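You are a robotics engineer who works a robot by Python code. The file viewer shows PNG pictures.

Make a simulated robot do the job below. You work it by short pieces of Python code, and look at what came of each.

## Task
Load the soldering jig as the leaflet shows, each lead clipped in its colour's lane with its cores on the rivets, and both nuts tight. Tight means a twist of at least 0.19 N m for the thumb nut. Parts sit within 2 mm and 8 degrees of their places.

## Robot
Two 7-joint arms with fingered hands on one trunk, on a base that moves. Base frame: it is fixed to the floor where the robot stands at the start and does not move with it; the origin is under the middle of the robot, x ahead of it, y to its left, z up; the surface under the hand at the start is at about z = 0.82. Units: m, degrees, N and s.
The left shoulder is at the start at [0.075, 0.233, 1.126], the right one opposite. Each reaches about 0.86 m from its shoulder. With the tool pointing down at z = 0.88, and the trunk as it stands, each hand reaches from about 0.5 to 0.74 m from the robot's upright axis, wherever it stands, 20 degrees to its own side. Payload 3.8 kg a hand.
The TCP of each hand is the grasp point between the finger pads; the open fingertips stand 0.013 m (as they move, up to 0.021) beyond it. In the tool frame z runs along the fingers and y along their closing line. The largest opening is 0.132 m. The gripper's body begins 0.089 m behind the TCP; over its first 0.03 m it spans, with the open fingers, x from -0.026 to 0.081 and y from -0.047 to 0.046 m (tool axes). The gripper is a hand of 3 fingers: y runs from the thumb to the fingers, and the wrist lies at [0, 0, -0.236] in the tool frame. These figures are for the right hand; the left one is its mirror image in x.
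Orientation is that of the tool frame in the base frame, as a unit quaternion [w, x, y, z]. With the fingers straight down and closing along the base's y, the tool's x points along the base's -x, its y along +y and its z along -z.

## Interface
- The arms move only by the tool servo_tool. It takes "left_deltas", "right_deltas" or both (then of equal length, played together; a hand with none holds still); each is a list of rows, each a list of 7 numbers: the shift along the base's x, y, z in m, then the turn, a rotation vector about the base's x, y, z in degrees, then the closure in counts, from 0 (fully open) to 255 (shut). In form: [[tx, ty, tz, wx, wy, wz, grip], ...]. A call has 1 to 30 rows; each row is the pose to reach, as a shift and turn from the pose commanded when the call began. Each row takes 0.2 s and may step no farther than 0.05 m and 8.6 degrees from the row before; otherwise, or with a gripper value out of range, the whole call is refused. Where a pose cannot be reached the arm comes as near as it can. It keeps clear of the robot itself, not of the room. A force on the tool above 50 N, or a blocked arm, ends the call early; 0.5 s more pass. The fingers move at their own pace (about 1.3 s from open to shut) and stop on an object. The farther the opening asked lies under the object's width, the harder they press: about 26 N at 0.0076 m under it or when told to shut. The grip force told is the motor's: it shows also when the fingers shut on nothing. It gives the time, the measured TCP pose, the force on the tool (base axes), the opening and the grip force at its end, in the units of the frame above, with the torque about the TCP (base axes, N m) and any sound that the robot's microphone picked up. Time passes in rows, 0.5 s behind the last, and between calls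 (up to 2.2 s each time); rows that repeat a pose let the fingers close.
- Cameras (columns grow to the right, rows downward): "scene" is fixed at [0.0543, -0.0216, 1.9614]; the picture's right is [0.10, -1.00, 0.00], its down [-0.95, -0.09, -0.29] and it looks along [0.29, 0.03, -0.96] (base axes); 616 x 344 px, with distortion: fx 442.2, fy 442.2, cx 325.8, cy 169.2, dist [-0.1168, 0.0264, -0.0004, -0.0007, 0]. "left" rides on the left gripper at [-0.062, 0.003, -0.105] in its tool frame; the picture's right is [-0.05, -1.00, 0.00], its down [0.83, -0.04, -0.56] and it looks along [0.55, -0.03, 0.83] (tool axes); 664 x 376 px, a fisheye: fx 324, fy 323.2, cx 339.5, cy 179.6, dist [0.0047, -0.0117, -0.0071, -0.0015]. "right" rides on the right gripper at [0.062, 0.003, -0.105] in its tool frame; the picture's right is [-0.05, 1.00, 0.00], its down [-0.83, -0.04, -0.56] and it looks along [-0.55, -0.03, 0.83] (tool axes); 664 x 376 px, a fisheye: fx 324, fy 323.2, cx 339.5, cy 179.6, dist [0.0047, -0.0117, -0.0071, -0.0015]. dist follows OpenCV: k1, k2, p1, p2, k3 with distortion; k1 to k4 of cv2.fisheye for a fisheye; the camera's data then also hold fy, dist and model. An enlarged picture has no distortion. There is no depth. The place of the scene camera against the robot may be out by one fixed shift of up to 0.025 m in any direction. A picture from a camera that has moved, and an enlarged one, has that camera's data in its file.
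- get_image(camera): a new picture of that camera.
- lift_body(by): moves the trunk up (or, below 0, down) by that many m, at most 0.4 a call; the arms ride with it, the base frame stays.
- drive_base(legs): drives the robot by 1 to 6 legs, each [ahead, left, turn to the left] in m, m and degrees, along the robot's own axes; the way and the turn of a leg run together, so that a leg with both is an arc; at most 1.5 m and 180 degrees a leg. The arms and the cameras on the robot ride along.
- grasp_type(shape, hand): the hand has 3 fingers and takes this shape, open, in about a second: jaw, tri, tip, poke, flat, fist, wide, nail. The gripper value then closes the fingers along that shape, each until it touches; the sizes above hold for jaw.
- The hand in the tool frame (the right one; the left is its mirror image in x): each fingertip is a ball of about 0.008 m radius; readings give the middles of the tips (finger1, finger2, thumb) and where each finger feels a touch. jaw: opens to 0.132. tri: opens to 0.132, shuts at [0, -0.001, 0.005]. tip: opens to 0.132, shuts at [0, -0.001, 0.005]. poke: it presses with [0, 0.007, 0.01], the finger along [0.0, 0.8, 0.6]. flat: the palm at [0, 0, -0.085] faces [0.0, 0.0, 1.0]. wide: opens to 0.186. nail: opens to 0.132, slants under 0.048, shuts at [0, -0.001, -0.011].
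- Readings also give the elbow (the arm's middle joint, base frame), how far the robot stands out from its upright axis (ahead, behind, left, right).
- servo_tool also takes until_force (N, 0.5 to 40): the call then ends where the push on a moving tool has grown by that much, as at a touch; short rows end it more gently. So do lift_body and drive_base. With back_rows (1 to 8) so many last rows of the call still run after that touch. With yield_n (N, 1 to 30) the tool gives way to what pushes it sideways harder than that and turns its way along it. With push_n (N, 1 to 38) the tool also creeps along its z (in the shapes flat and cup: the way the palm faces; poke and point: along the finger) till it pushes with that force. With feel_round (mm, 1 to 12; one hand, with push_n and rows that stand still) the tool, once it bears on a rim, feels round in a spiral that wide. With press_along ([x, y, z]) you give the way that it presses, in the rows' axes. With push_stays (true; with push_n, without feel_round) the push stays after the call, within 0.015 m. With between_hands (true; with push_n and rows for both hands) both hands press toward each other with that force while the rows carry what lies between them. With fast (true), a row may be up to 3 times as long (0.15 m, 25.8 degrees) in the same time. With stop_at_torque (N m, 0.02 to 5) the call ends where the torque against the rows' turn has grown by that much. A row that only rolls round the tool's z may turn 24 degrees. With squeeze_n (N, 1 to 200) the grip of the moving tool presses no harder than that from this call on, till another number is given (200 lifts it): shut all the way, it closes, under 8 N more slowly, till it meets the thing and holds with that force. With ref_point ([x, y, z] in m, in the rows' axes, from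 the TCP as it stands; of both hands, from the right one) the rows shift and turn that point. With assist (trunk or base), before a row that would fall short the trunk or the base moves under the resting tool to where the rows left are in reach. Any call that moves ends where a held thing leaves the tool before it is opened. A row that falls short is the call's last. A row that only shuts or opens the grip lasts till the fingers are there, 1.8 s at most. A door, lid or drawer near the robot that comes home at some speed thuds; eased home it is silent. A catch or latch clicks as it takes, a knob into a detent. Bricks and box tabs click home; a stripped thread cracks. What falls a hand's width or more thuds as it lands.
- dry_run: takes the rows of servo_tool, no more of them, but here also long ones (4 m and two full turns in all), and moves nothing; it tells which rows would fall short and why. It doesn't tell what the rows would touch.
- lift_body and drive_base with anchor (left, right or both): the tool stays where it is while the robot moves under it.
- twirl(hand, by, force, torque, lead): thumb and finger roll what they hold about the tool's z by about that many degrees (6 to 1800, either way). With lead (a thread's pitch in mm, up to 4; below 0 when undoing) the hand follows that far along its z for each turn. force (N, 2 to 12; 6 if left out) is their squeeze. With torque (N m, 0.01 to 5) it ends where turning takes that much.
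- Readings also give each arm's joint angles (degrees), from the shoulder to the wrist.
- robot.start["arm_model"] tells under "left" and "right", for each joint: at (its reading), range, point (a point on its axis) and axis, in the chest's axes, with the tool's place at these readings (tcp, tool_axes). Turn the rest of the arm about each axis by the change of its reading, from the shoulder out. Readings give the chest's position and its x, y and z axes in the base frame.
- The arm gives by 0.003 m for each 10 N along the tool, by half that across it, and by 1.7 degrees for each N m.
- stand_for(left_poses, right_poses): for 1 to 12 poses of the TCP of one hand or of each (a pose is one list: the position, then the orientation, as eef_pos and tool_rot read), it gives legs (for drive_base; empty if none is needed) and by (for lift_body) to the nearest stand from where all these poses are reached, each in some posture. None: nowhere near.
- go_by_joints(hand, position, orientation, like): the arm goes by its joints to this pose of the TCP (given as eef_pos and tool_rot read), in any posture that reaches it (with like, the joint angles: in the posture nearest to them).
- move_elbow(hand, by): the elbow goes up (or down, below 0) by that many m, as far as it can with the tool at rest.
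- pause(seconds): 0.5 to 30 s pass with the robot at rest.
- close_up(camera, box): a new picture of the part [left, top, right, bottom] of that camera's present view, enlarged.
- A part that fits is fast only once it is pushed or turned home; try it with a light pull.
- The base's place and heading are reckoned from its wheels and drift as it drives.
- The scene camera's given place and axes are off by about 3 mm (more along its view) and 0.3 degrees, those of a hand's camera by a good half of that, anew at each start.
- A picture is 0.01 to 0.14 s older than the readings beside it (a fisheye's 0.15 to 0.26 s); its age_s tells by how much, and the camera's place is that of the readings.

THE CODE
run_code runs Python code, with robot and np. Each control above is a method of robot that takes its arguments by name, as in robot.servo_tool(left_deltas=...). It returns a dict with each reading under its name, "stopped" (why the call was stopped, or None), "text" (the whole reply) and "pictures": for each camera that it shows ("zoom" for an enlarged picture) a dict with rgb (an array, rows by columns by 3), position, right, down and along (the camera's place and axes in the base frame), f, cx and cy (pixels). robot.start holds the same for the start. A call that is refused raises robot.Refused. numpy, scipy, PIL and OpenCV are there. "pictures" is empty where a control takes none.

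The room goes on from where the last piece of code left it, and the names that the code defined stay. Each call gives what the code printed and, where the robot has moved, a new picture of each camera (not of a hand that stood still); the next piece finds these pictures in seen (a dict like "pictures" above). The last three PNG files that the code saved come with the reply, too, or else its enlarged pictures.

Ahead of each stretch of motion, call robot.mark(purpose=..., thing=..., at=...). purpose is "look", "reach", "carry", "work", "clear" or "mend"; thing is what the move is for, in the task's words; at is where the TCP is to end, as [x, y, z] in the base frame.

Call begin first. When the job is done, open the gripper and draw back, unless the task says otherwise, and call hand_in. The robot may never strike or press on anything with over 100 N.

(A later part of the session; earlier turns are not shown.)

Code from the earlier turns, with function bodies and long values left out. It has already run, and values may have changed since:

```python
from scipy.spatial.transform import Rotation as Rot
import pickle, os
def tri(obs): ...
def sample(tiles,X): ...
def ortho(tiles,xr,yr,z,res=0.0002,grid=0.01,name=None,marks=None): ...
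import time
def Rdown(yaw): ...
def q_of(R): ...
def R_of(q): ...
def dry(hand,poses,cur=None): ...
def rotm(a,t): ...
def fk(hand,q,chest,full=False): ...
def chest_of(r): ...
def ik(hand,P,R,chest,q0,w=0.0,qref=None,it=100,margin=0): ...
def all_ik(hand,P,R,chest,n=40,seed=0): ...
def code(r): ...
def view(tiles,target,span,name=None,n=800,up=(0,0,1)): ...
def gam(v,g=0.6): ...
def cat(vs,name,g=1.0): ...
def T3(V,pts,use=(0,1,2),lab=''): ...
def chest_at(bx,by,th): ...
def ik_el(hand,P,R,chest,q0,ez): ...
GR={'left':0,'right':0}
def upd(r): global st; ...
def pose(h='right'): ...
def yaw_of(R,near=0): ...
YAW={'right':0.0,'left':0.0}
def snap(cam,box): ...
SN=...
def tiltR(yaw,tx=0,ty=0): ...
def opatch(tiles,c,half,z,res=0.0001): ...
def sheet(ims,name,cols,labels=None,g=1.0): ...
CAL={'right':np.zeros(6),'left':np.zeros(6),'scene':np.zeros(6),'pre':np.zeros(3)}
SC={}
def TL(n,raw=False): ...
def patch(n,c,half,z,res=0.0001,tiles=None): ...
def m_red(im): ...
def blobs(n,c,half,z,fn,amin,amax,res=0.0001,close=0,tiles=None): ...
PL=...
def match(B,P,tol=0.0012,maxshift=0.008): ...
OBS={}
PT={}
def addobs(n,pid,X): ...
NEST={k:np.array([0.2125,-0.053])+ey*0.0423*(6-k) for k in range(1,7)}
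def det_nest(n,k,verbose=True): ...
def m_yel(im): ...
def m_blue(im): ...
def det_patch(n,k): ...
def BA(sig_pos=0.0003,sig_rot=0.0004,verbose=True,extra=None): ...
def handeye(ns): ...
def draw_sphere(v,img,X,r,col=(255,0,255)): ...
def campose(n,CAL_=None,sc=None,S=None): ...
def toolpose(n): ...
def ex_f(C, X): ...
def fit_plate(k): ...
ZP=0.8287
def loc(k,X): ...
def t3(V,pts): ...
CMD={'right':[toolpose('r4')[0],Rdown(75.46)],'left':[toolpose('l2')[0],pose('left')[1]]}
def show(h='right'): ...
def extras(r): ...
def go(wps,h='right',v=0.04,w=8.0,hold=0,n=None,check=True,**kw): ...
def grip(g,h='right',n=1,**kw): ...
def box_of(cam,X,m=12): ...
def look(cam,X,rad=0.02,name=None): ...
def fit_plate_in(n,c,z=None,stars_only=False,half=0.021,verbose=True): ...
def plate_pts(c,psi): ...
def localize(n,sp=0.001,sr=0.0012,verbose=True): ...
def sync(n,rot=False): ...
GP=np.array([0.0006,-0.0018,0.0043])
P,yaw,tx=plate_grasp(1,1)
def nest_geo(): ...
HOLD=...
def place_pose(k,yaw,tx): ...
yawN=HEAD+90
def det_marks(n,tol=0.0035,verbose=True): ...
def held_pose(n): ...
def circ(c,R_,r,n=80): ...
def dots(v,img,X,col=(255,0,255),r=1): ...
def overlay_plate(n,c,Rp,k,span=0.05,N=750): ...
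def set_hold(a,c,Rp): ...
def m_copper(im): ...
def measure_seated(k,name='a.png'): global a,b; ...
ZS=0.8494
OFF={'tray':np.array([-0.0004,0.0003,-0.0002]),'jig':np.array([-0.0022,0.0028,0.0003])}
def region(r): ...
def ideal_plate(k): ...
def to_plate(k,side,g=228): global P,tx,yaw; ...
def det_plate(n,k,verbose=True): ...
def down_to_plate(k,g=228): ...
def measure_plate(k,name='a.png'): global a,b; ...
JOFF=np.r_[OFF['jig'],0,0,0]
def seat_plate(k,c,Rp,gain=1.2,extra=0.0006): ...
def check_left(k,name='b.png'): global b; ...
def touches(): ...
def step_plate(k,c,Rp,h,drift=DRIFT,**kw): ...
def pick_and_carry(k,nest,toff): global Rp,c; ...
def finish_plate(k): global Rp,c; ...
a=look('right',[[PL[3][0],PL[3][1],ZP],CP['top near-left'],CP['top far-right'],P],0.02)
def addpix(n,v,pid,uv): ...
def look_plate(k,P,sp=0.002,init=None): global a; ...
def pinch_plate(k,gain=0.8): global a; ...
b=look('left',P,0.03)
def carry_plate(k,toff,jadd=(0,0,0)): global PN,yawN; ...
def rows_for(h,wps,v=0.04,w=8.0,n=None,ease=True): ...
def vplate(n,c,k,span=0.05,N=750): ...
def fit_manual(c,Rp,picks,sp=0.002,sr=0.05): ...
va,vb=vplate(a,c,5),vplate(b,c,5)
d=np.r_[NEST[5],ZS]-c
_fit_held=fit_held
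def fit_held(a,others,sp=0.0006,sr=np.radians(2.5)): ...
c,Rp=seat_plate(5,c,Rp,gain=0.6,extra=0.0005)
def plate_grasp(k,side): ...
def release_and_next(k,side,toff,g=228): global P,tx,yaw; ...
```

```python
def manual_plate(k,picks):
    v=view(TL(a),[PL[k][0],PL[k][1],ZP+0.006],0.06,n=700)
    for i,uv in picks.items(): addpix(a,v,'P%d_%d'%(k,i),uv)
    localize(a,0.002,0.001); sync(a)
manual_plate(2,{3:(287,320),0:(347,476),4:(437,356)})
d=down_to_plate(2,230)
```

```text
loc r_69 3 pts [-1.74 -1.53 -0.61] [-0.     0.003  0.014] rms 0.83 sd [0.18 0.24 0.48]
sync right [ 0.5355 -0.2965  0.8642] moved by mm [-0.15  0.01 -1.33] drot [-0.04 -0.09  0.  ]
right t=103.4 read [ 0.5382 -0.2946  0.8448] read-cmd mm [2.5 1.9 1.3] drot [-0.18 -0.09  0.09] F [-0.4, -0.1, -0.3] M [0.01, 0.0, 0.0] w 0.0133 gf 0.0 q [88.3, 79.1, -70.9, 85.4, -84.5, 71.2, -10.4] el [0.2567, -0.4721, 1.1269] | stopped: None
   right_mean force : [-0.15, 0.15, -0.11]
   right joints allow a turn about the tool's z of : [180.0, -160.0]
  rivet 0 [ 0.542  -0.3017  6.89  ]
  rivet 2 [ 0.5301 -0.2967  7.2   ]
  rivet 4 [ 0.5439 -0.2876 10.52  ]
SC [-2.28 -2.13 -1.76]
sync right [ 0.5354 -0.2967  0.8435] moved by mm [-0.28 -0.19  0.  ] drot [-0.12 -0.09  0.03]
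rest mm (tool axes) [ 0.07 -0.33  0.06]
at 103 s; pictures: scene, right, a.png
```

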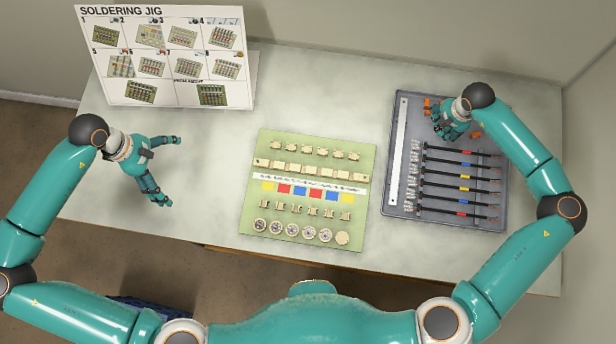

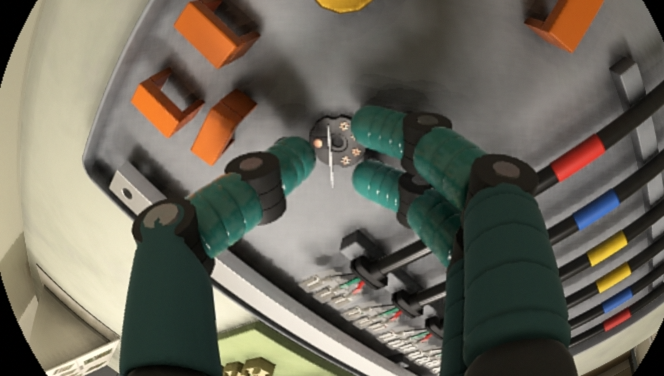

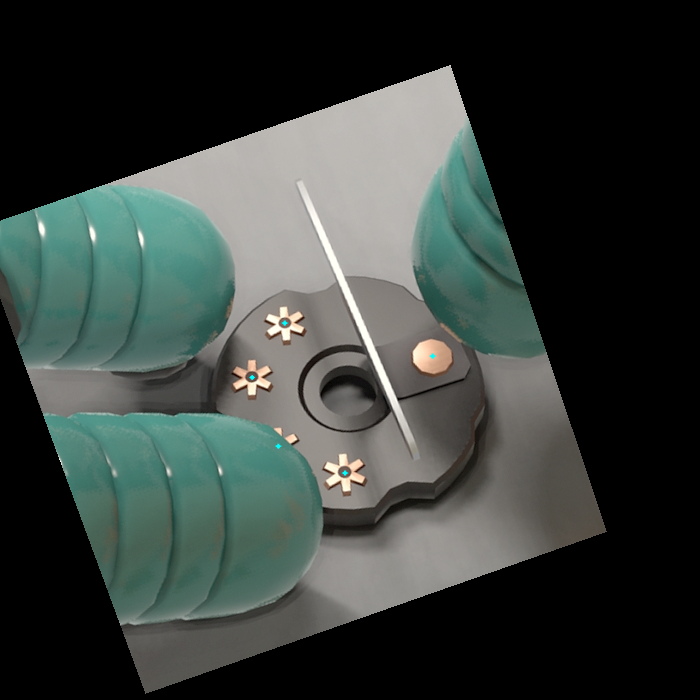

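```python
pinch_plate(2); os.replace('a.png','c.png')
if touches()==3:
    c,Rp=carry_plate(6,[-0.002,-0.002,-0.001])
```

```text
right t=104.7 read [ 0.5382 -0.2946  0.845 ] read-cmd mm [2.8 2.1 1.5] drot [ 0.03 -0.18 -0.01] F [0.7, -0.1, -0.5] M [0.0, -0.01, 0.0] w 0.0008 gf 6.5 q [88.3, 79.1, -70.9, 85.4, -84.5, 71.2, -10.4] el [0.2567, -0.4721, 1.1269] | stopped: None
   right_mean force : [0.3, 0.07, 0.06]
   right_touch : [[0.0114, 0.0013, 0.0051], [-0.011, 0.0009, 0.0054], [0.0001, -0.0029, 0.0053]]
   right joints allow a turn about the tool's z of : [180.0, -160.0]
HOLD [ 0.0007 -0.0009  0.0152]
right t=108.4 read [ 0.2124 -0.0563  0.8719] read-cmd mm [-3.6  1.2 -0.3] drot [-0.06  0.43 -0.06] F [0.2, -0.1, -0.2] M [0.02, 0.01, -0.02] w 0.0009 gf 6.6 q [96.3, 56.3, -69.5, 136.5, -86.9, 83.2, -44.9] el [0.3239, -0.3623, 1.1069] | stopped: None
   right_touch : [[0.0118, 0.0008, 0.0045], [-0.0108, -0.0002, 0.0042], [-0.0001, -0.0025, 0.0044]]
   right joints allow a turn about the tool's z of : [210.0, -120.0]
right t=109.2 read [ 0.2125 -0.0563  0.8722] read-cmd mm [-3.5  1.2 -0. ] drot [0.1  0.4  0.04] F [0.1, 0.3, 0.5] M [0.01, 0.0, 0.0] w 0.0009 gf 6.7 q [96.2, 56.4, -69.5, 136.5, -86.9, 83.2, -44.9] el [0.3226, -0.3631, 1.1069] | stopped: None
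r_73 [(5, 0, 6.4), (5, 1, 6.6), (6, 0, 6.7)]
loc r_73 3 pts [ 0.22 -1.51 -0.09] [-0.004  0.005 -0.009] rms 0.54 sd [0.16 0.16 0.18]
loc l_74 16 pts [ 0.03 -0.2  -0.15] [-0.069 -0.081  0.083] rms 0.59 sd [0.3  0.21 0.35]
sync right [ 0.2135 -0.058   0.8727] moved by mm [-2.51 -0.47  0.49] drot [ 0.07  0.42 -0.04]
to nest mm [ 2.4778  0.3658 -8.5008]
at 109 s; pictures: scene, right, c.png, a.png
```

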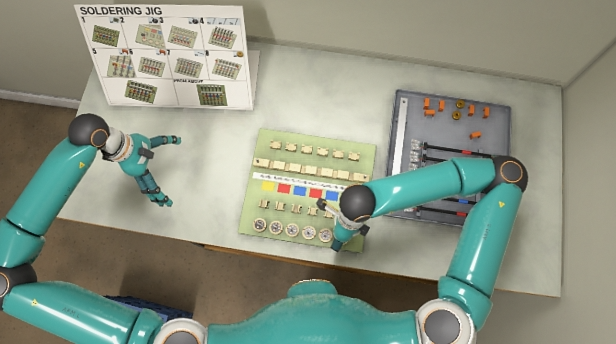

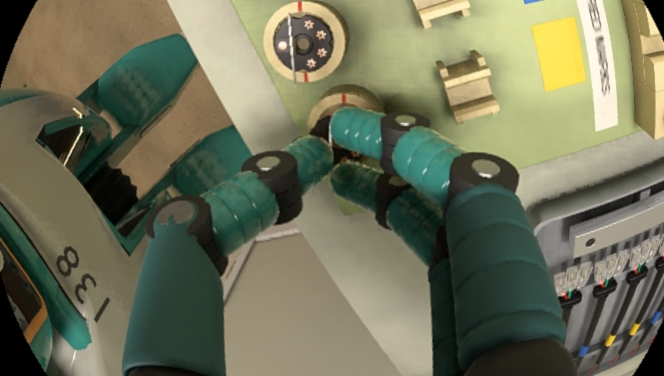

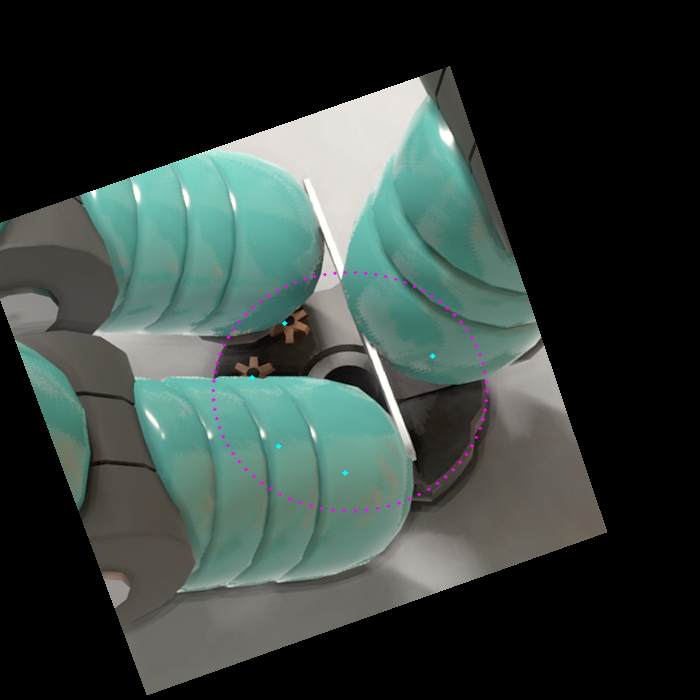

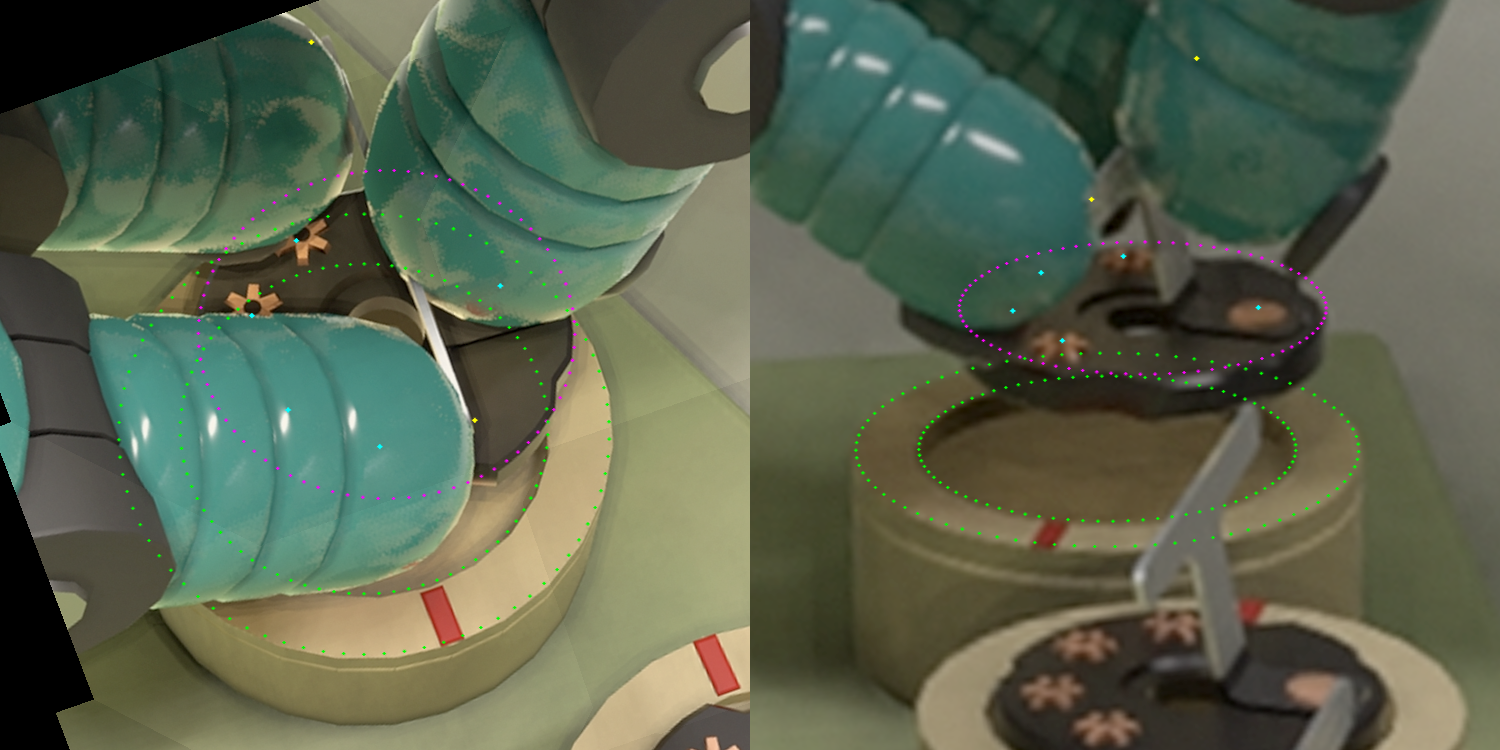

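```python
va,vb=vplate(a,c,6),vplate(b,c,6)
c,Rp=fit_manual(c,Rp,[(va,3,(303,236)),(va,2,(253,308)),(vb,0,(307,347)),(vb,4,(507,315)),(vb,3,(378,260))],sp=0.0015,sr=0.04); d=np.r_[NEST[6],ZS]-c; print(d*1e3)
e=np.linalg.norm(d[:2])
c,Rp=step_plate(6,c,Rp,0.0026,drift=np.r_[d[:2]/e*0.0008,-0.0005],v=0.003)
```

```text
res 1.3 centre [ 0.2107 -0.0559  0.8574] normal [0.004 0.008 1.   ] heading -28.19
[ 2.5666  0.4824 -8.0366]
right t=110.2 read [ 0.217  -0.0548  0.8678] read-cmd mm [1.7 2.8 0. ] drot [0.04 0.5  0.03] F [-0.5, 0.6, 1.1] M [0.04, 0.0, 0.0] w 0.0009 gf 7.1 q [97.2, 56.8, -70.9, 136.0, -87.1, 82.1, -45.6] el [0.3226, -0.3631, 1.1069] | stopped: None
   right_mean force : [0.2, 0.16, 0.08]
   right_touch : [[0.0115, 0.0016, 0.005], [-0.0104, -0.0003, 0.0056], [0.0004, -0.0029, 0.0056]]
   right joints allow a turn about the tool's z of : [220.0, -120.0]
r_75 [(5, 0, 6.5), (5, 1, 6.6), (6, 0, 6.7)]
loc r_75 3 pts [-0.28 -2.06 -0.05] [0.003 0.004 0.016] rms 0.49 sd [0.16 0.16 0.17]
loc l_76 16 pts [ 0.12 -0.45  0.04] [-0.072 -0.038  0.048] rms 0.76 sd [0.32 0.22 0.36]
sync right [ 0.217  -0.0575  0.8675] moved by mm [ 1.74  0.11 -0.27] drot [ 0.04  0.49 -0.06]
to nest mm [-0.9647  0.0226 -2.8283]
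at 110 s; pictures: scene, right, a.png
```

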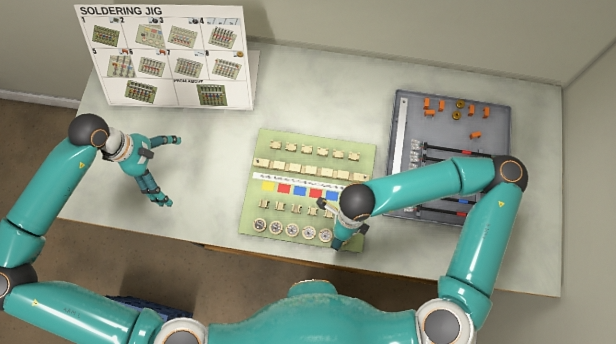

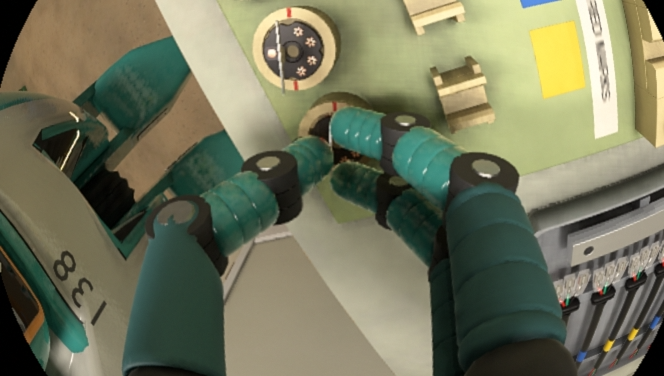

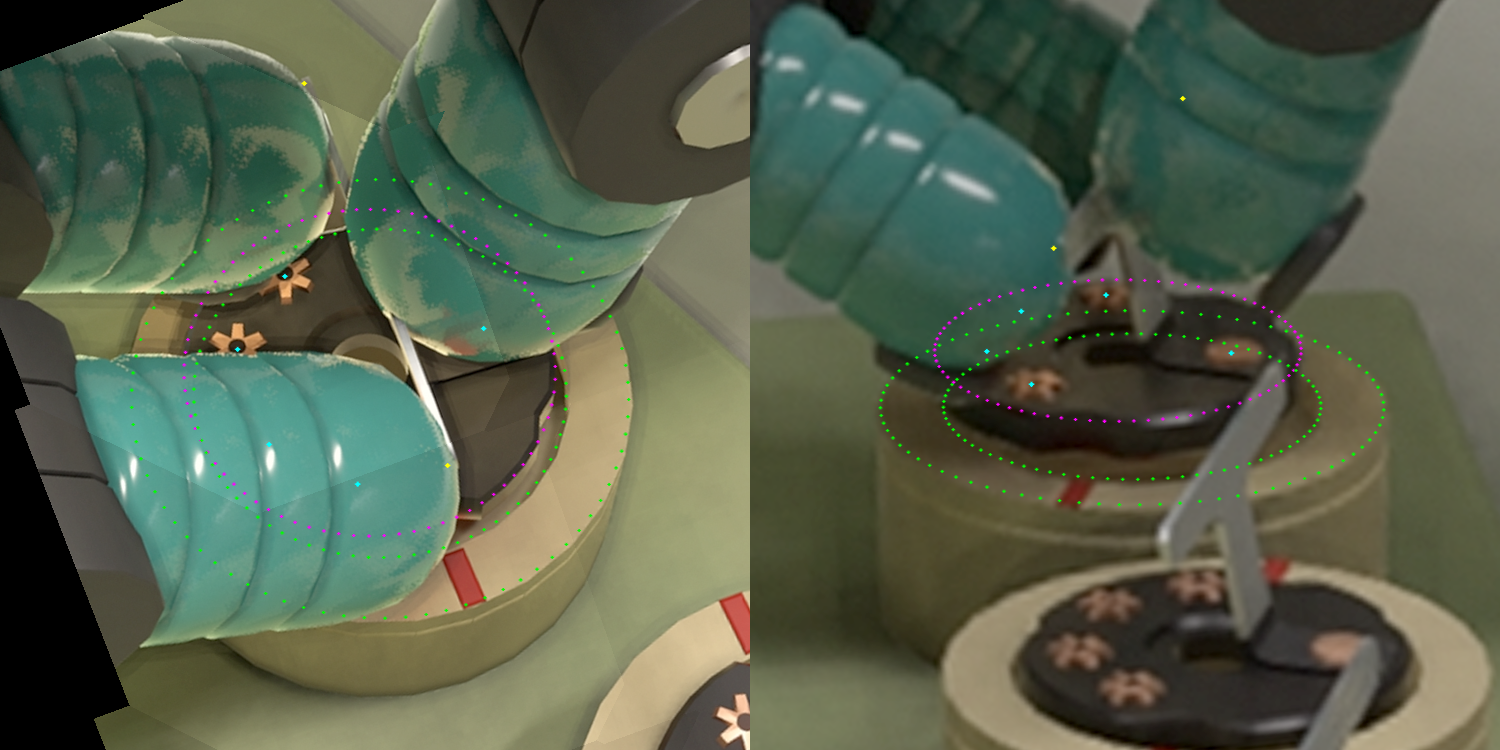

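```python
set_hold(a,c,Rp); yawN+=2.8
Pn=np.r_[NEST[6],ZS+0.0025]-tiltR(yawN,tx).apply(HOLD['t'])+(tiltR(yawN-2.8,tx).apply(HOLD['t'])-(c-CMD['right'][0])); print((Pn-CMD['right'][0])*1e3)
go([(Pn+[0.0002,0,0],yawN,255,tx)],v=0.002,w=1.5,hold=4)
c,Rp=measure_plate(6); print(np.degrees(np.arctan2(Rp[1,0],Rp[0,0])))
```

```text
[-0.8743  0.1606 -0.3283]
right t=111.5 read [ 0.2172 -0.0549  0.8677] read-cmd mm [0.9 2.5 0.5] drot [-0.29 -0.02  0.29] F [0.4, -0.9, 0.4] M [-0.03, 0.01, 0.03] w 0.0009 gf 7.0 q [97.5, 56.1, -71.0, 135.5, -86.7, 82.9, -48.0] el [0.3273, -0.3613, 1.1065] | stopped: None
   right_mean force : [0.03, 0.03, 0.05]
   right_touch : [[0.0117, 0.0014, 0.005], [-0.0115, -0.0003, 0.0045], [-0.0001, -0.0033, 0.0053]]
   right joints allow a turn about the tool's z of : [220.0, -120.0]
r_77 [(5, 0, 6.5), (5, 1, 6.7), (6, 0, 6.7)]
loc r_77 3 pts [-0.24 -2.24 -0.69] [0.002 0.007 0.012] rms 0.72 sd [0.16 0.16 0.17]
loc l_78 17 pts [-0.02 -0.2   0.04] [-0.045 -0.121  0.064] rms 0.54 sd [0.3  0.21 0.34]
sync right [ 0.2174 -0.0576  0.8673] moved by mm [ 1.04 -0.23  0.12] drot [-0.22  0.02  0.23]
to nest mm [-1.2499  0.3678 -2.5984]
-25.589204502182586
at 112 s; pictures: scene, a.png
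```

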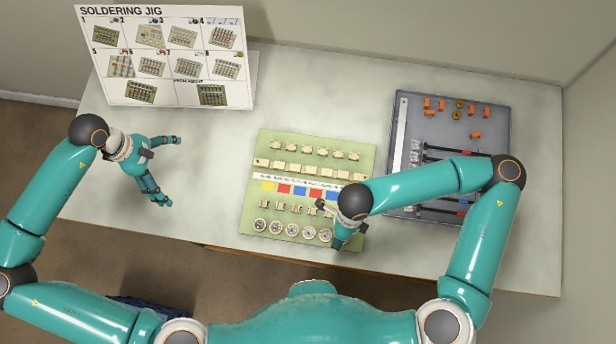

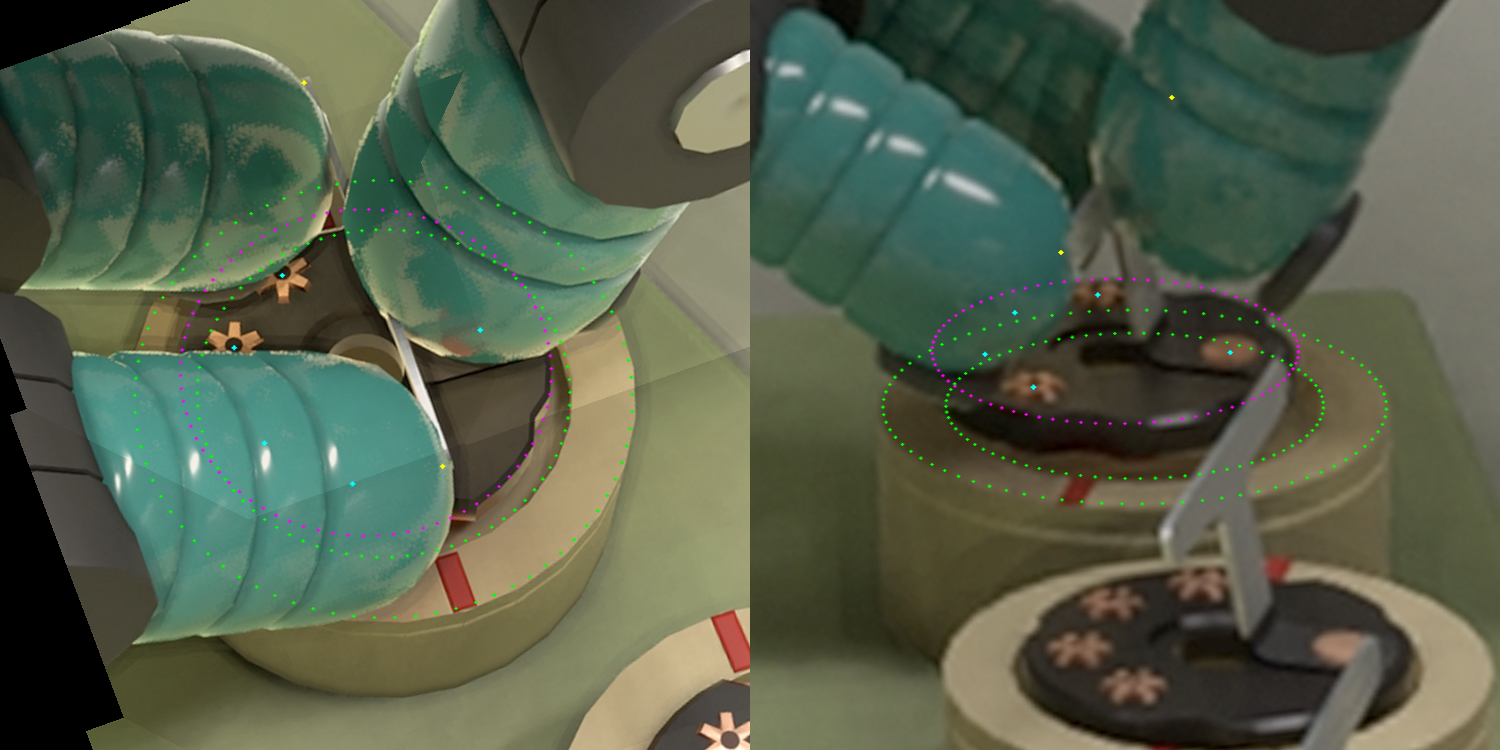

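```python
c,Rp=seat_plate(6,c,Rp,gain=1.1,extra=0.0005)
```

```text
right t=113.5 read [ 0.2163 -0.0546  0.8659] read-cmd mm [0.3 2.6 1.7] drot [-0.29 -0.02  0.29] F [0.6, 0.3, 0.4] M [0.02, -0.02, -0.01] w 0.0003 gf 6.6 q [97.2, 55.9, -71.3, 135.6, -87.2, 82.8, -47.6] el [0.3246, -0.3583, 1.1063] | stopped: stopped in row 7 (right hand): the force on the tool changed by as much as was asked; the commanded pose now lies on the row's line, as far along as the tool got
   right_touch : [[0.012, 0.0, 0.0051], [-0.0105, 0.0008, 0.0062], [0.0006, -0.0033, 0.004]]
   right joints allow a turn about the tool's z of : [220.0, -120.0]
   stopped in row 7 (right hand) : the force on the tool changed by as much as was asked; the commanded pose now lies on the row's line, as far along as the tool got
r_79 [(5, 0, 6.5), (5, 1, 6.6)]
loc r_79 2 pts [-0.56 -2.13 -0.34] [-0.006  0.002 -0.014] rms 0.25 sd [0.16 0.15 0.23]
loc l_80 16 pts [ 0.05 -0.13 -0.1 ] [-0.052 -0.094  0.066] rms 0.55 sd [0.3  0.21 0.34]
sync right [ 0.2158 -0.0571  0.865 ] moved by mm [-0.19  0.11  0.77] drot [-0.27 -0.03  0.24]
to nest mm [ 0.3068 -0.1255 -0.2664]
at 113 s; pictures: scene, a.png
```

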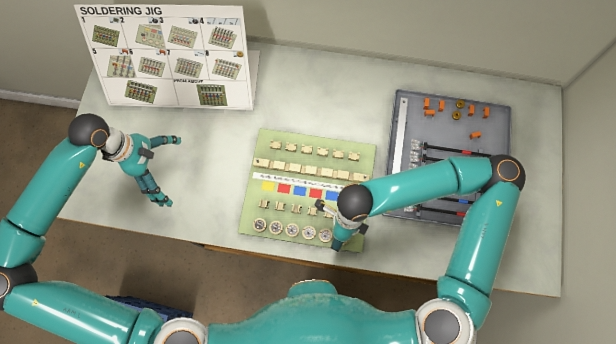

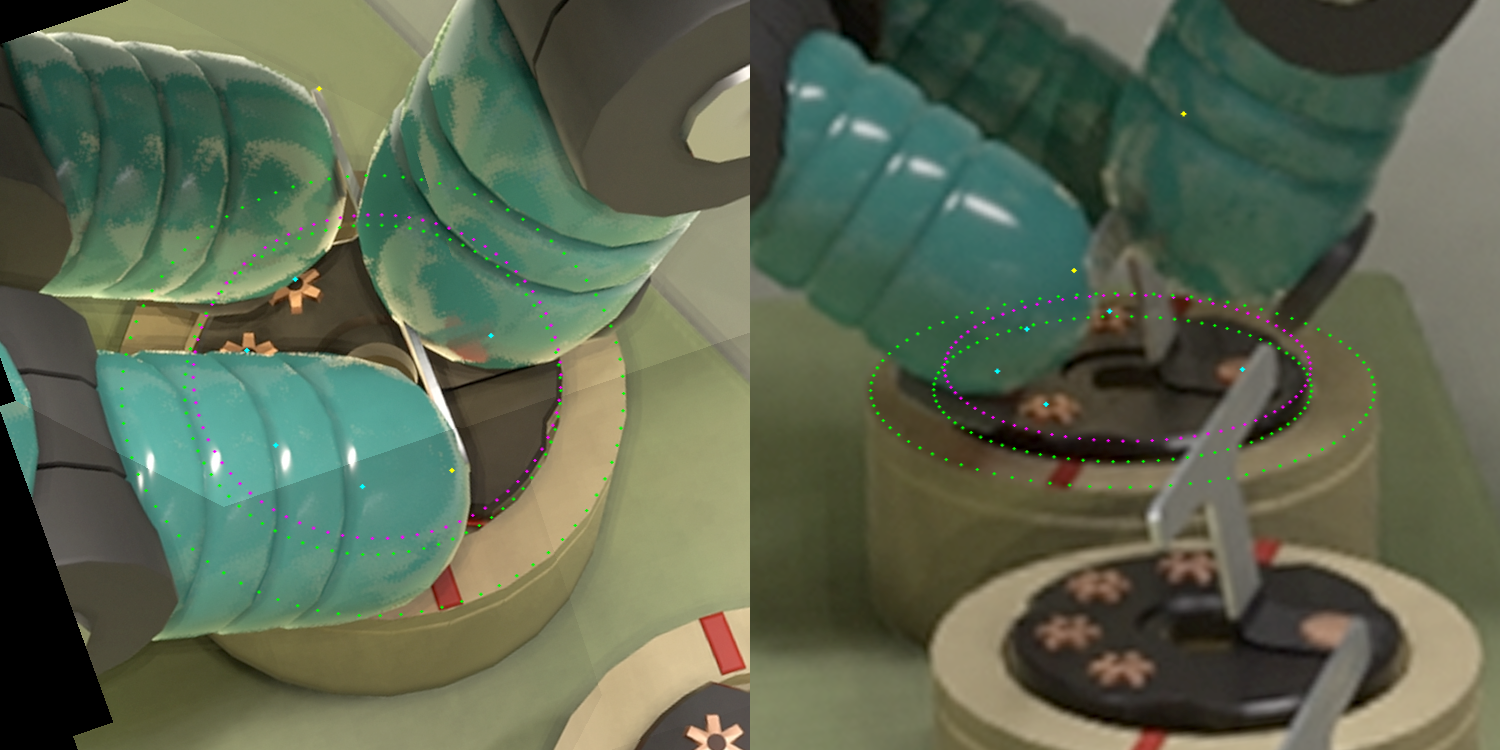

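```python
p0=CMD['right'][0].copy()
robot.mark(purpose='clear',thing='plate',at=list(map(float,p0+[0.0,0,0.05])))
upd(robot.servo_tool(right_deltas=[[0,0,0,0,0,0,230]])); GR['right']=230
go([(p0+[0,0,0.022],yawN,230,tx),(p0+[0.02,-0.005,0.055],yawN+6,230,0)],v=0.02,w=5,hold=4)
a=snap('right',[200,0,640,300]); SN['r_j1']=a; a='r_j1'; SC[a]=JOFF.copy(); det_marks(a); localize(a,0.003); sync(a)
check_left(6)
ortho(TL(a),(0.19,0.24),(-0.08,0.05),ZS,0.0001,0.01,'a.png')
```

```text
right t=116.5 read [ 0.2371 -0.0593  0.9195] read-cmd mm [ 1.3  2.8 -0.5] drot [-0.16  0.02  0.21] F [0.1, 0.4, -0.5] M [0.01, 0.04, 0.04] w 0.0135 gf 0.1 q [106.1, 55.5, -67.6, 136.5, -83.0, 90.7, -49.6] el [0.3285, -0.3459, 1.1488] | stopped: None
   right_mean force : [-0.3, 0.39, -0.33]
   right joints allow a turn about the tool's z of : [220.0, -120.0]
r_j1 [(5, 0, 6.3), (5, 1, 6.3), (6, 0, 6.3), (6, 1, 6.5), ('C', 6, 777)]
loc r_j1 5 pts [-0.06 -2.53  0.54] [0.003 0.039 0.018] rms 0.88 sd [0.21 0.21 0.14]
sync right [ 0.237  -0.0619  0.9201] moved by mm [1.24 0.23 0.11] drot [-0.11 -0.    0.18]
loc l_81 16 pts [0.14 0.08 0.08] [-0.056 -0.093  0.061] rms 0.59 sd [0.31 0.21 0.35]
at 117 s; pictures: scene, right, b.png, a.png
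```

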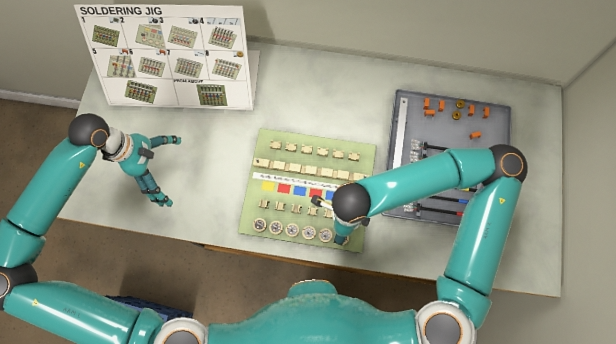

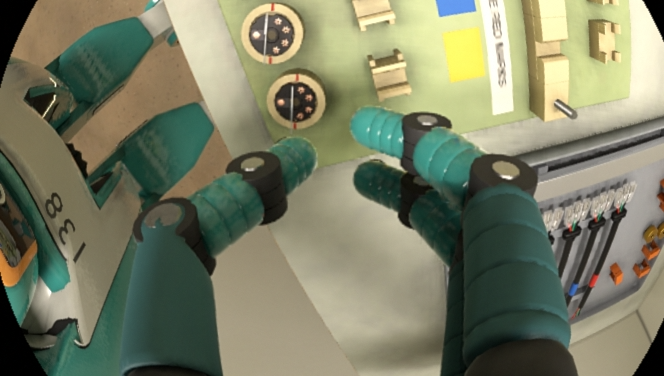

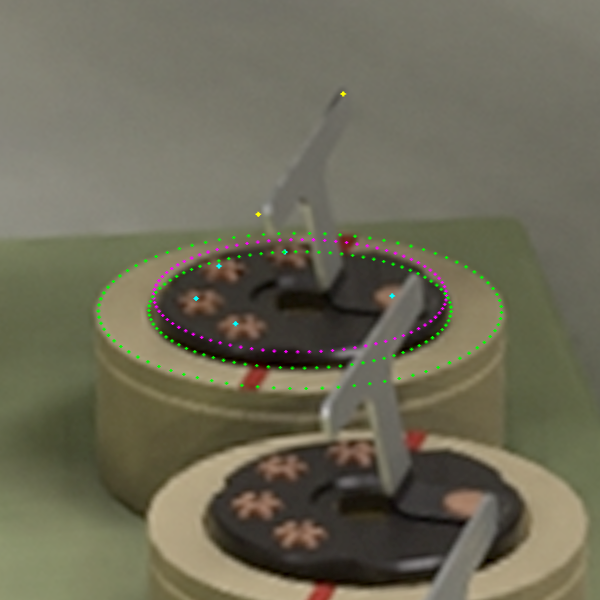

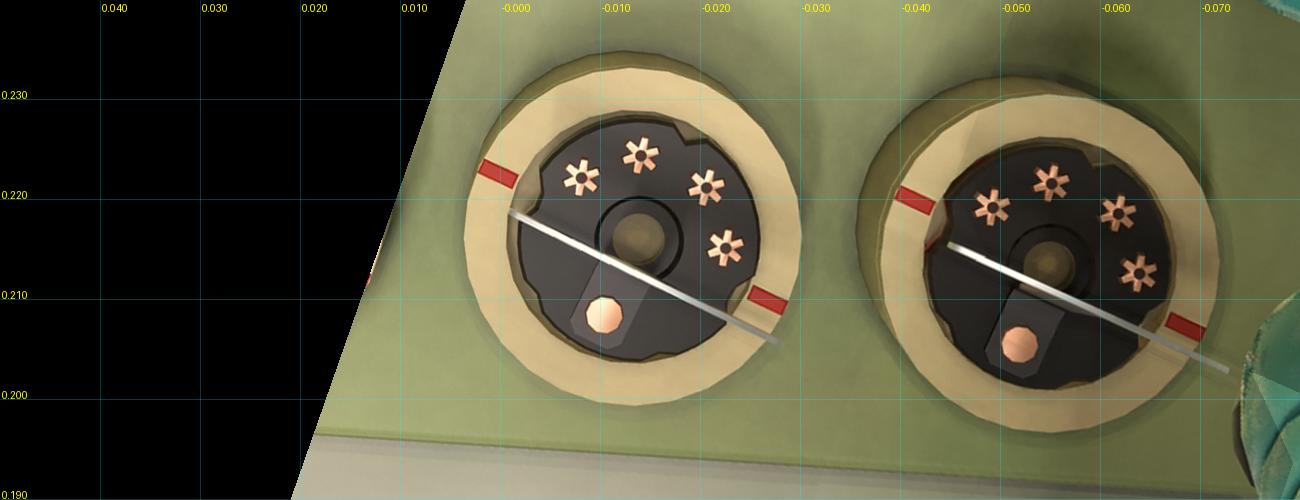

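```python
keepL={'l0','l1','l2','l_33','l_55','l_81'}
BAD={'r_4','r_20','r_22','r_54'}
OBS_ALL=dict(OBS)
for k in list(OBS):
    if (k[0].startswith('l') and k[0] not in keepL) or k[0] in BAD or k[1].startswith('K_'): del OBS[k]
print(len(OBS),len({k[0] for k in OBS}))
CAL_old={k:v.copy() for k,v in CAL.items()}; SC_old={k:v.copy() for k,v in SC.items()}; PT_old={k:v.copy() for k,v in PT.items()}
def ex_f(C,X):
    zs=np.array([X[k][2] for k in X if k[0]=='N']); zp=np.array([X[k][2] for k in X if k[0] in 'PQ' and k[-1] in '0123']); zc=np.array([X[k][2] for k in X if k[0]=='C'])
    return np.r_[(zs-zs.mean())/0.00005,(zp-zp.mean())/0.0001,(zc-zc.mean())/0.00005]
t=time.time(); sd=BA(0.0007,0.0012,extra=ex_f); print(time.time()-t)
for p in ['P1_1','P6_1','N1_0','N1_1','N6_0','N6_1','C1','C6']: print(p,PT[p],((PT[p]-PT_old[p])*1e3).round(2),(sd[p]*1e3).round(2))
```

```text
377 51
right [ 1.56 -0.45  3.13] [-0.096  0.253 -0.098] sd [0.18 0.5  0.69] [0.065 0.05  0.041]
left [ 1.94 -0.92  0.56] [-0.191  0.189  0.048] sd [0.44 0.78 0.58] [0.038 0.043 0.048]
scene [ 8.59 -2.83 14.92] [-0.104  0.017  0.247] sd [1.15 1.81 0.87] [0.088 0.056 0.026]
pre [-0.0009 -0.0001 -0.0009]
l0 n 33 rms 0.67 [0.37 0.49 0.2 ] [ 0.089 -0.079 -0.025]
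l1 n 14 rms 0.35 [ 2.97  1.16 -1.77] [0.098 0.103 0.001]
l2 n 18 rms 0.63 [ 0.28 -0.1   0.1 ] [-0.024 -0.035  0.037]
l_33 n 18 rms 0.53 [-0.03 -0.25  0.23] [-0.012 -0.031 -0.005]
l_55 n 17 rms 0.48 [ 0.27 -0.16 -0.07] [-0.037  0.007  0.018]
l_81 n 16 rms 0.48 [ 0.27 -0.16 -0.16] [-0.026 -0.053  0.029]
r0 n 24 rms 0.50 [-0.51 -0.41 -0.61] [ 0.019  0.081 -0.093]
r1 n 28 rms 0.86 [ 0.12 -0.07 -0.1 ] [ 0.125 -0.022  0.115]
r2 n 11 rms 0.37 [ 1.85  0.26 -1.51] [-0.12  -0.031 -0.022]
r3 n 5 rms 0.20 [ 0.33 -0.24  0.2 ] [-0.005 -0.013  0.001]
r4 n 5 rms 0.27 [ 0.31 -0.3   0.3 ] [-0.006 -0.012  0.001]
r_12 n 3 rms 0.16 [-0.29  0.49 -0.01] [ 0.01   0.006 -0.004]
r_14 n 3 rms 0.41 [-0.47 -0.16 -0.  ] [ 0.     0.012 -0.008]
r_16 n 3 rms 0.07 [ 0.43 -0.71 -0.08] [-0.016 -0.009 -0.005]
r_18 n 3 rms 0.39 [-0.29 -0.22 -0.32] [-0.011  0.003  0.005]
r_23 n 10 rms 0.96 [ 0.17  0.02 -0.16] [ 0.029 -0.019 -0.014]
r_24 n 9 rms 0.61 [ 0.31 -0.31  0.02] [-0.022  0.01  -0.044]
r_25 n 6 rms 0.57 [-0.33  0.85 -0.7 ] [0.013 0.006 0.042]
r_26 n 3 rms 0.23 [ 0.29  0.22 -0.16] [ 0.001 -0.008 -0.001]
r_28 n 3 rms 0.13 [ 0.34 -0.12 -0.15] [-0.003 -0.006  0.011]
r_3 n 4 rms 0.33 [-0.37  0.1   0.2 ] [0.002 0.006 0.003]
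r_30 n 3 rms 0.28 [ 0.01  0.37 -0.24] [0.006 0.001 0.002]
r_32 n 5 rms 0.74 [-0.43 -0.28 -0.18] [-0.003  0.014  0.017]
r_34 n 4 rms 0.76 [-0.51 -0.97 -0.2 ] [-0.02  -0.003  0.002]
r_36 n 3 rms 0.18 [-0.28  0.46  0.39] [0.013 0.006 0.016]
r_38 n 3 rms 0.22 [0.36 0.29 0.06] [ 0.007 -0.007  0.02 ]
r_40 n 3 rms 0.59 [-0.34 -0.05  0.96] [0.004 0.002 0.041]
r_42 n 3 rms 0.20 [ 0.37 -0.39  0.43] [-0.004 -0.008 -0.008]
r_44 n 5 rms 0.36 [0.05 0.13 0.03] [ 0.002 -0.    -0.009]
r_46 n 3 rms 0.75 [ 0.61 -0.05 -0.65] [ 0.001 -0.028  0.01 ]
r_48 n 3 rms 0.20 [ 0.04  0.14 -0.33] [-0.002 -0.002  0.012]
r_5 n 5 rms 0.37 [ 0.42 -0.2  -0.06] [-0.006 -0.007  0.009]
r_50 n 3 rms 0.19 [-0.8   0.4   0.61] [0.012 0.014 0.013]
r_52 n 3 rms 0.15 [ 0.24 -0.08 -0.54] [-0.006 -0.004 -0.   ]
r_56 n 1 rms 0.06 [ 0.59 -0.17  0.27] [-0.003 -0.017 -0.003]
r_57 n 2 rms 0.55 [-0.21  0.89  0.33] [0.013 0.001 0.022]
r_61 n 3 rms 0.40 [-0.11  0.13  0.41] [-0.009  0.007 -0.038]
r_63 n 3 rms 0.33 [-0.32  0.6   0.46] [0.014 0.013 0.003]
r_65 n 3 rms 0.13 [-0.28  0.01 -0.38] [0.002 0.004 0.001]
r_67 n 3 rms 0.76 [ 0.1  -0.61  0.54] [-0.027 -0.    -0.034]
r_69 n 3 rms 0.16 [-0.28  0.43  0.04] [ 0.01   0.007 -0.001]
r_7 n 5 rms 0.33 [-0.01 -0.15  0.13] [-0.001  0.     0.007]
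r_71 n 3 rms 1.71 [-0.65 -0.4  -0.44] [-0.017  0.004 -0.002]
r_73 n 3 rms 0.27 [0.59 0.69 0.04] [ 0.008 -0.011 -0.027]
r_75 n 3 rms 0.11 [0.09 0.17 0.11] [ 0.003 -0.001 -0.   ]
r_77 n 3 rms 0.33 [ 0.05 -0.02 -0.51] [ 0.002 -0.001 -0.002]
r_79 n 2 rms 0.26 [-0.27  0.09 -0.26] [-0.001  0.005 -0.016]
r_9 n 2 rms 0.20 [-0.56 -0.27  0.3 ] [-0.004  0.011  0.01 ]
r_j1 n 5 rms 0.51 [-0.21 -0.3   0.35] [-0.007  0.015 -0.008]
s0 n 28 rms 1.05  
s1 n 18 rms 0.83  
10.846452713012695
Traceback (most recent call last):
  File "code83", line 13, in <module>
    for p in ['P1_1','P6_1','N1_0','N1_1','N6_0','N6_1','C1','C6']: print(p,PT[p],((PT[p]-PT_old[p])*1e3).round(2),(sd[p]*1e3).round(2))
                                                                                                                    ~~^^^
KeyError: 'P1_1'
at 117 s; pictures: none, as the robot has not moved
```

```python
for p in ['P6_1','N1_0','N1_1','N6_0','N6_1','C1','C6']: print(p,PT[p],((PT[p]-PT_old[p])*1e3).round(2))
HEAD,ZN=nest_geo(); ZS=ZN+0.0016; ZP=np.mean([PT[k][2] for k in sd if k[0]=='P' and k[-1]!='4']); ZB=PT['C1'][2]
for n in ['l2b','tmp']: SC[n]=SC['l2']
LOFF=SC['l_81'].copy(); JOFF=np.zeros(6); sync('r_j1',rot=True)
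N=np.array([NEST[k] for k in range(1,7)]); Cc=np.array([PT['C%d'%k][:2] for k in range(1,7)])
dN=np.polyfit(np.arange(6),N,1)[0]; dC=np.polyfit(np.arange(6),Cc,1)[0]; print('pitch',np.linalg.norm(dN),np.linalg.norm(dC),np.degrees(np.arctan2(-dN[1],-dN[0]))-90,np.degrees(np.arctan2(-dC[1],-dC[0]))-90,HEAD,ZN,ZP,ZB)
JA=np.arctan2(-(dN+dC)[1],-(dN+dC)[0])-np.pi/2; PITCH=np.linalg.norm(dN+dC)/2
RJ=Rot.from_euler('z',JA).as_matrix(); OJ=np.r_[Cc.mean(0),ZB]
def J2W(u): return OJ+np.asarray(u,float)@RJ.T
def W2J(X): return (np.asarray(X,float)-OJ)@RJ
print((W2J(np.c_[N,np.full(6,ZN)])*1e3).round(2)); print((W2J(np.array([PT['C%d'%k] for k in range(1,7)]))*1e3).round(2))
def lane_y(k): return (3.5-k)*PITCH
c1=J2W([0.113,lane_y(6),0.018])
VA=[view(TL(n),c1,0.05,n=600) for n in ['s1','l0','r_j1','r2']]
sheet([v['rgb'] for v in VA],'a.png',2,g=0.7)
c1=J2W([0.113,lane_y(1),0.018])
VB=[view(TL(n),c1,0.05,n=600) for n in ['s1','l0','l2']]
sheet([v['rgb'] for v in VB],'b.png',3,g=0.7)
```

```text
P6_1 [ 0.5127 -0.4434  0.8283] [-0.28  2.89 -0.4 ]
N1_0 [0.2338 0.1681 0.8468] [ 0.94 -0.95 -1.04]
N1_1 [0.2211 0.141  0.8468] [ 0.96 -0.82 -1.01]
N6_0 [ 0.2208 -0.0416  0.8468] [ 1.08  0.21 -1.04]
N6_1 [ 0.2081 -0.0687  0.8468] [ 1.17  0.37 -1.03]
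C1 [0.3328 0.1479 0.8328] [ 0.36 -0.74 -0.91]
C6 [ 0.3196 -0.0618  0.8328] [ 0.61  0.4  -0.89]
sync right [ 0.2369 -0.0596  0.9199] moved by mm [-0.14  2.22 -0.19] drot [-0.14 -0.01  0.2 ]
pitch 0.042026611282438335 0.04201977338225523 -3.5576651496893987 -3.6033602441782193 -25.078361400649612 0.8467933718131876 0.8283346135845658 0.832782982080528
[[-105.45  105.14   14.01]
 [-105.45   63.11   14.01]
 [-105.43   21.07   14.01]
 [-105.41  -20.94   14.01]
 [-105.38  -62.97   14.01]
 [-105.38 -105.     14.01]]
[[   0.04  105.05    0.  ]
 [   0.03   63.04    0.01]
 [   0.01   21.01    0.02]
 [  -0.02  -21.01    0.01]
 [  -0.04  -63.05    0.02]
 [  -0.02 -105.03    0.01]]
at 117 s; pictures: a.png, b.png
```

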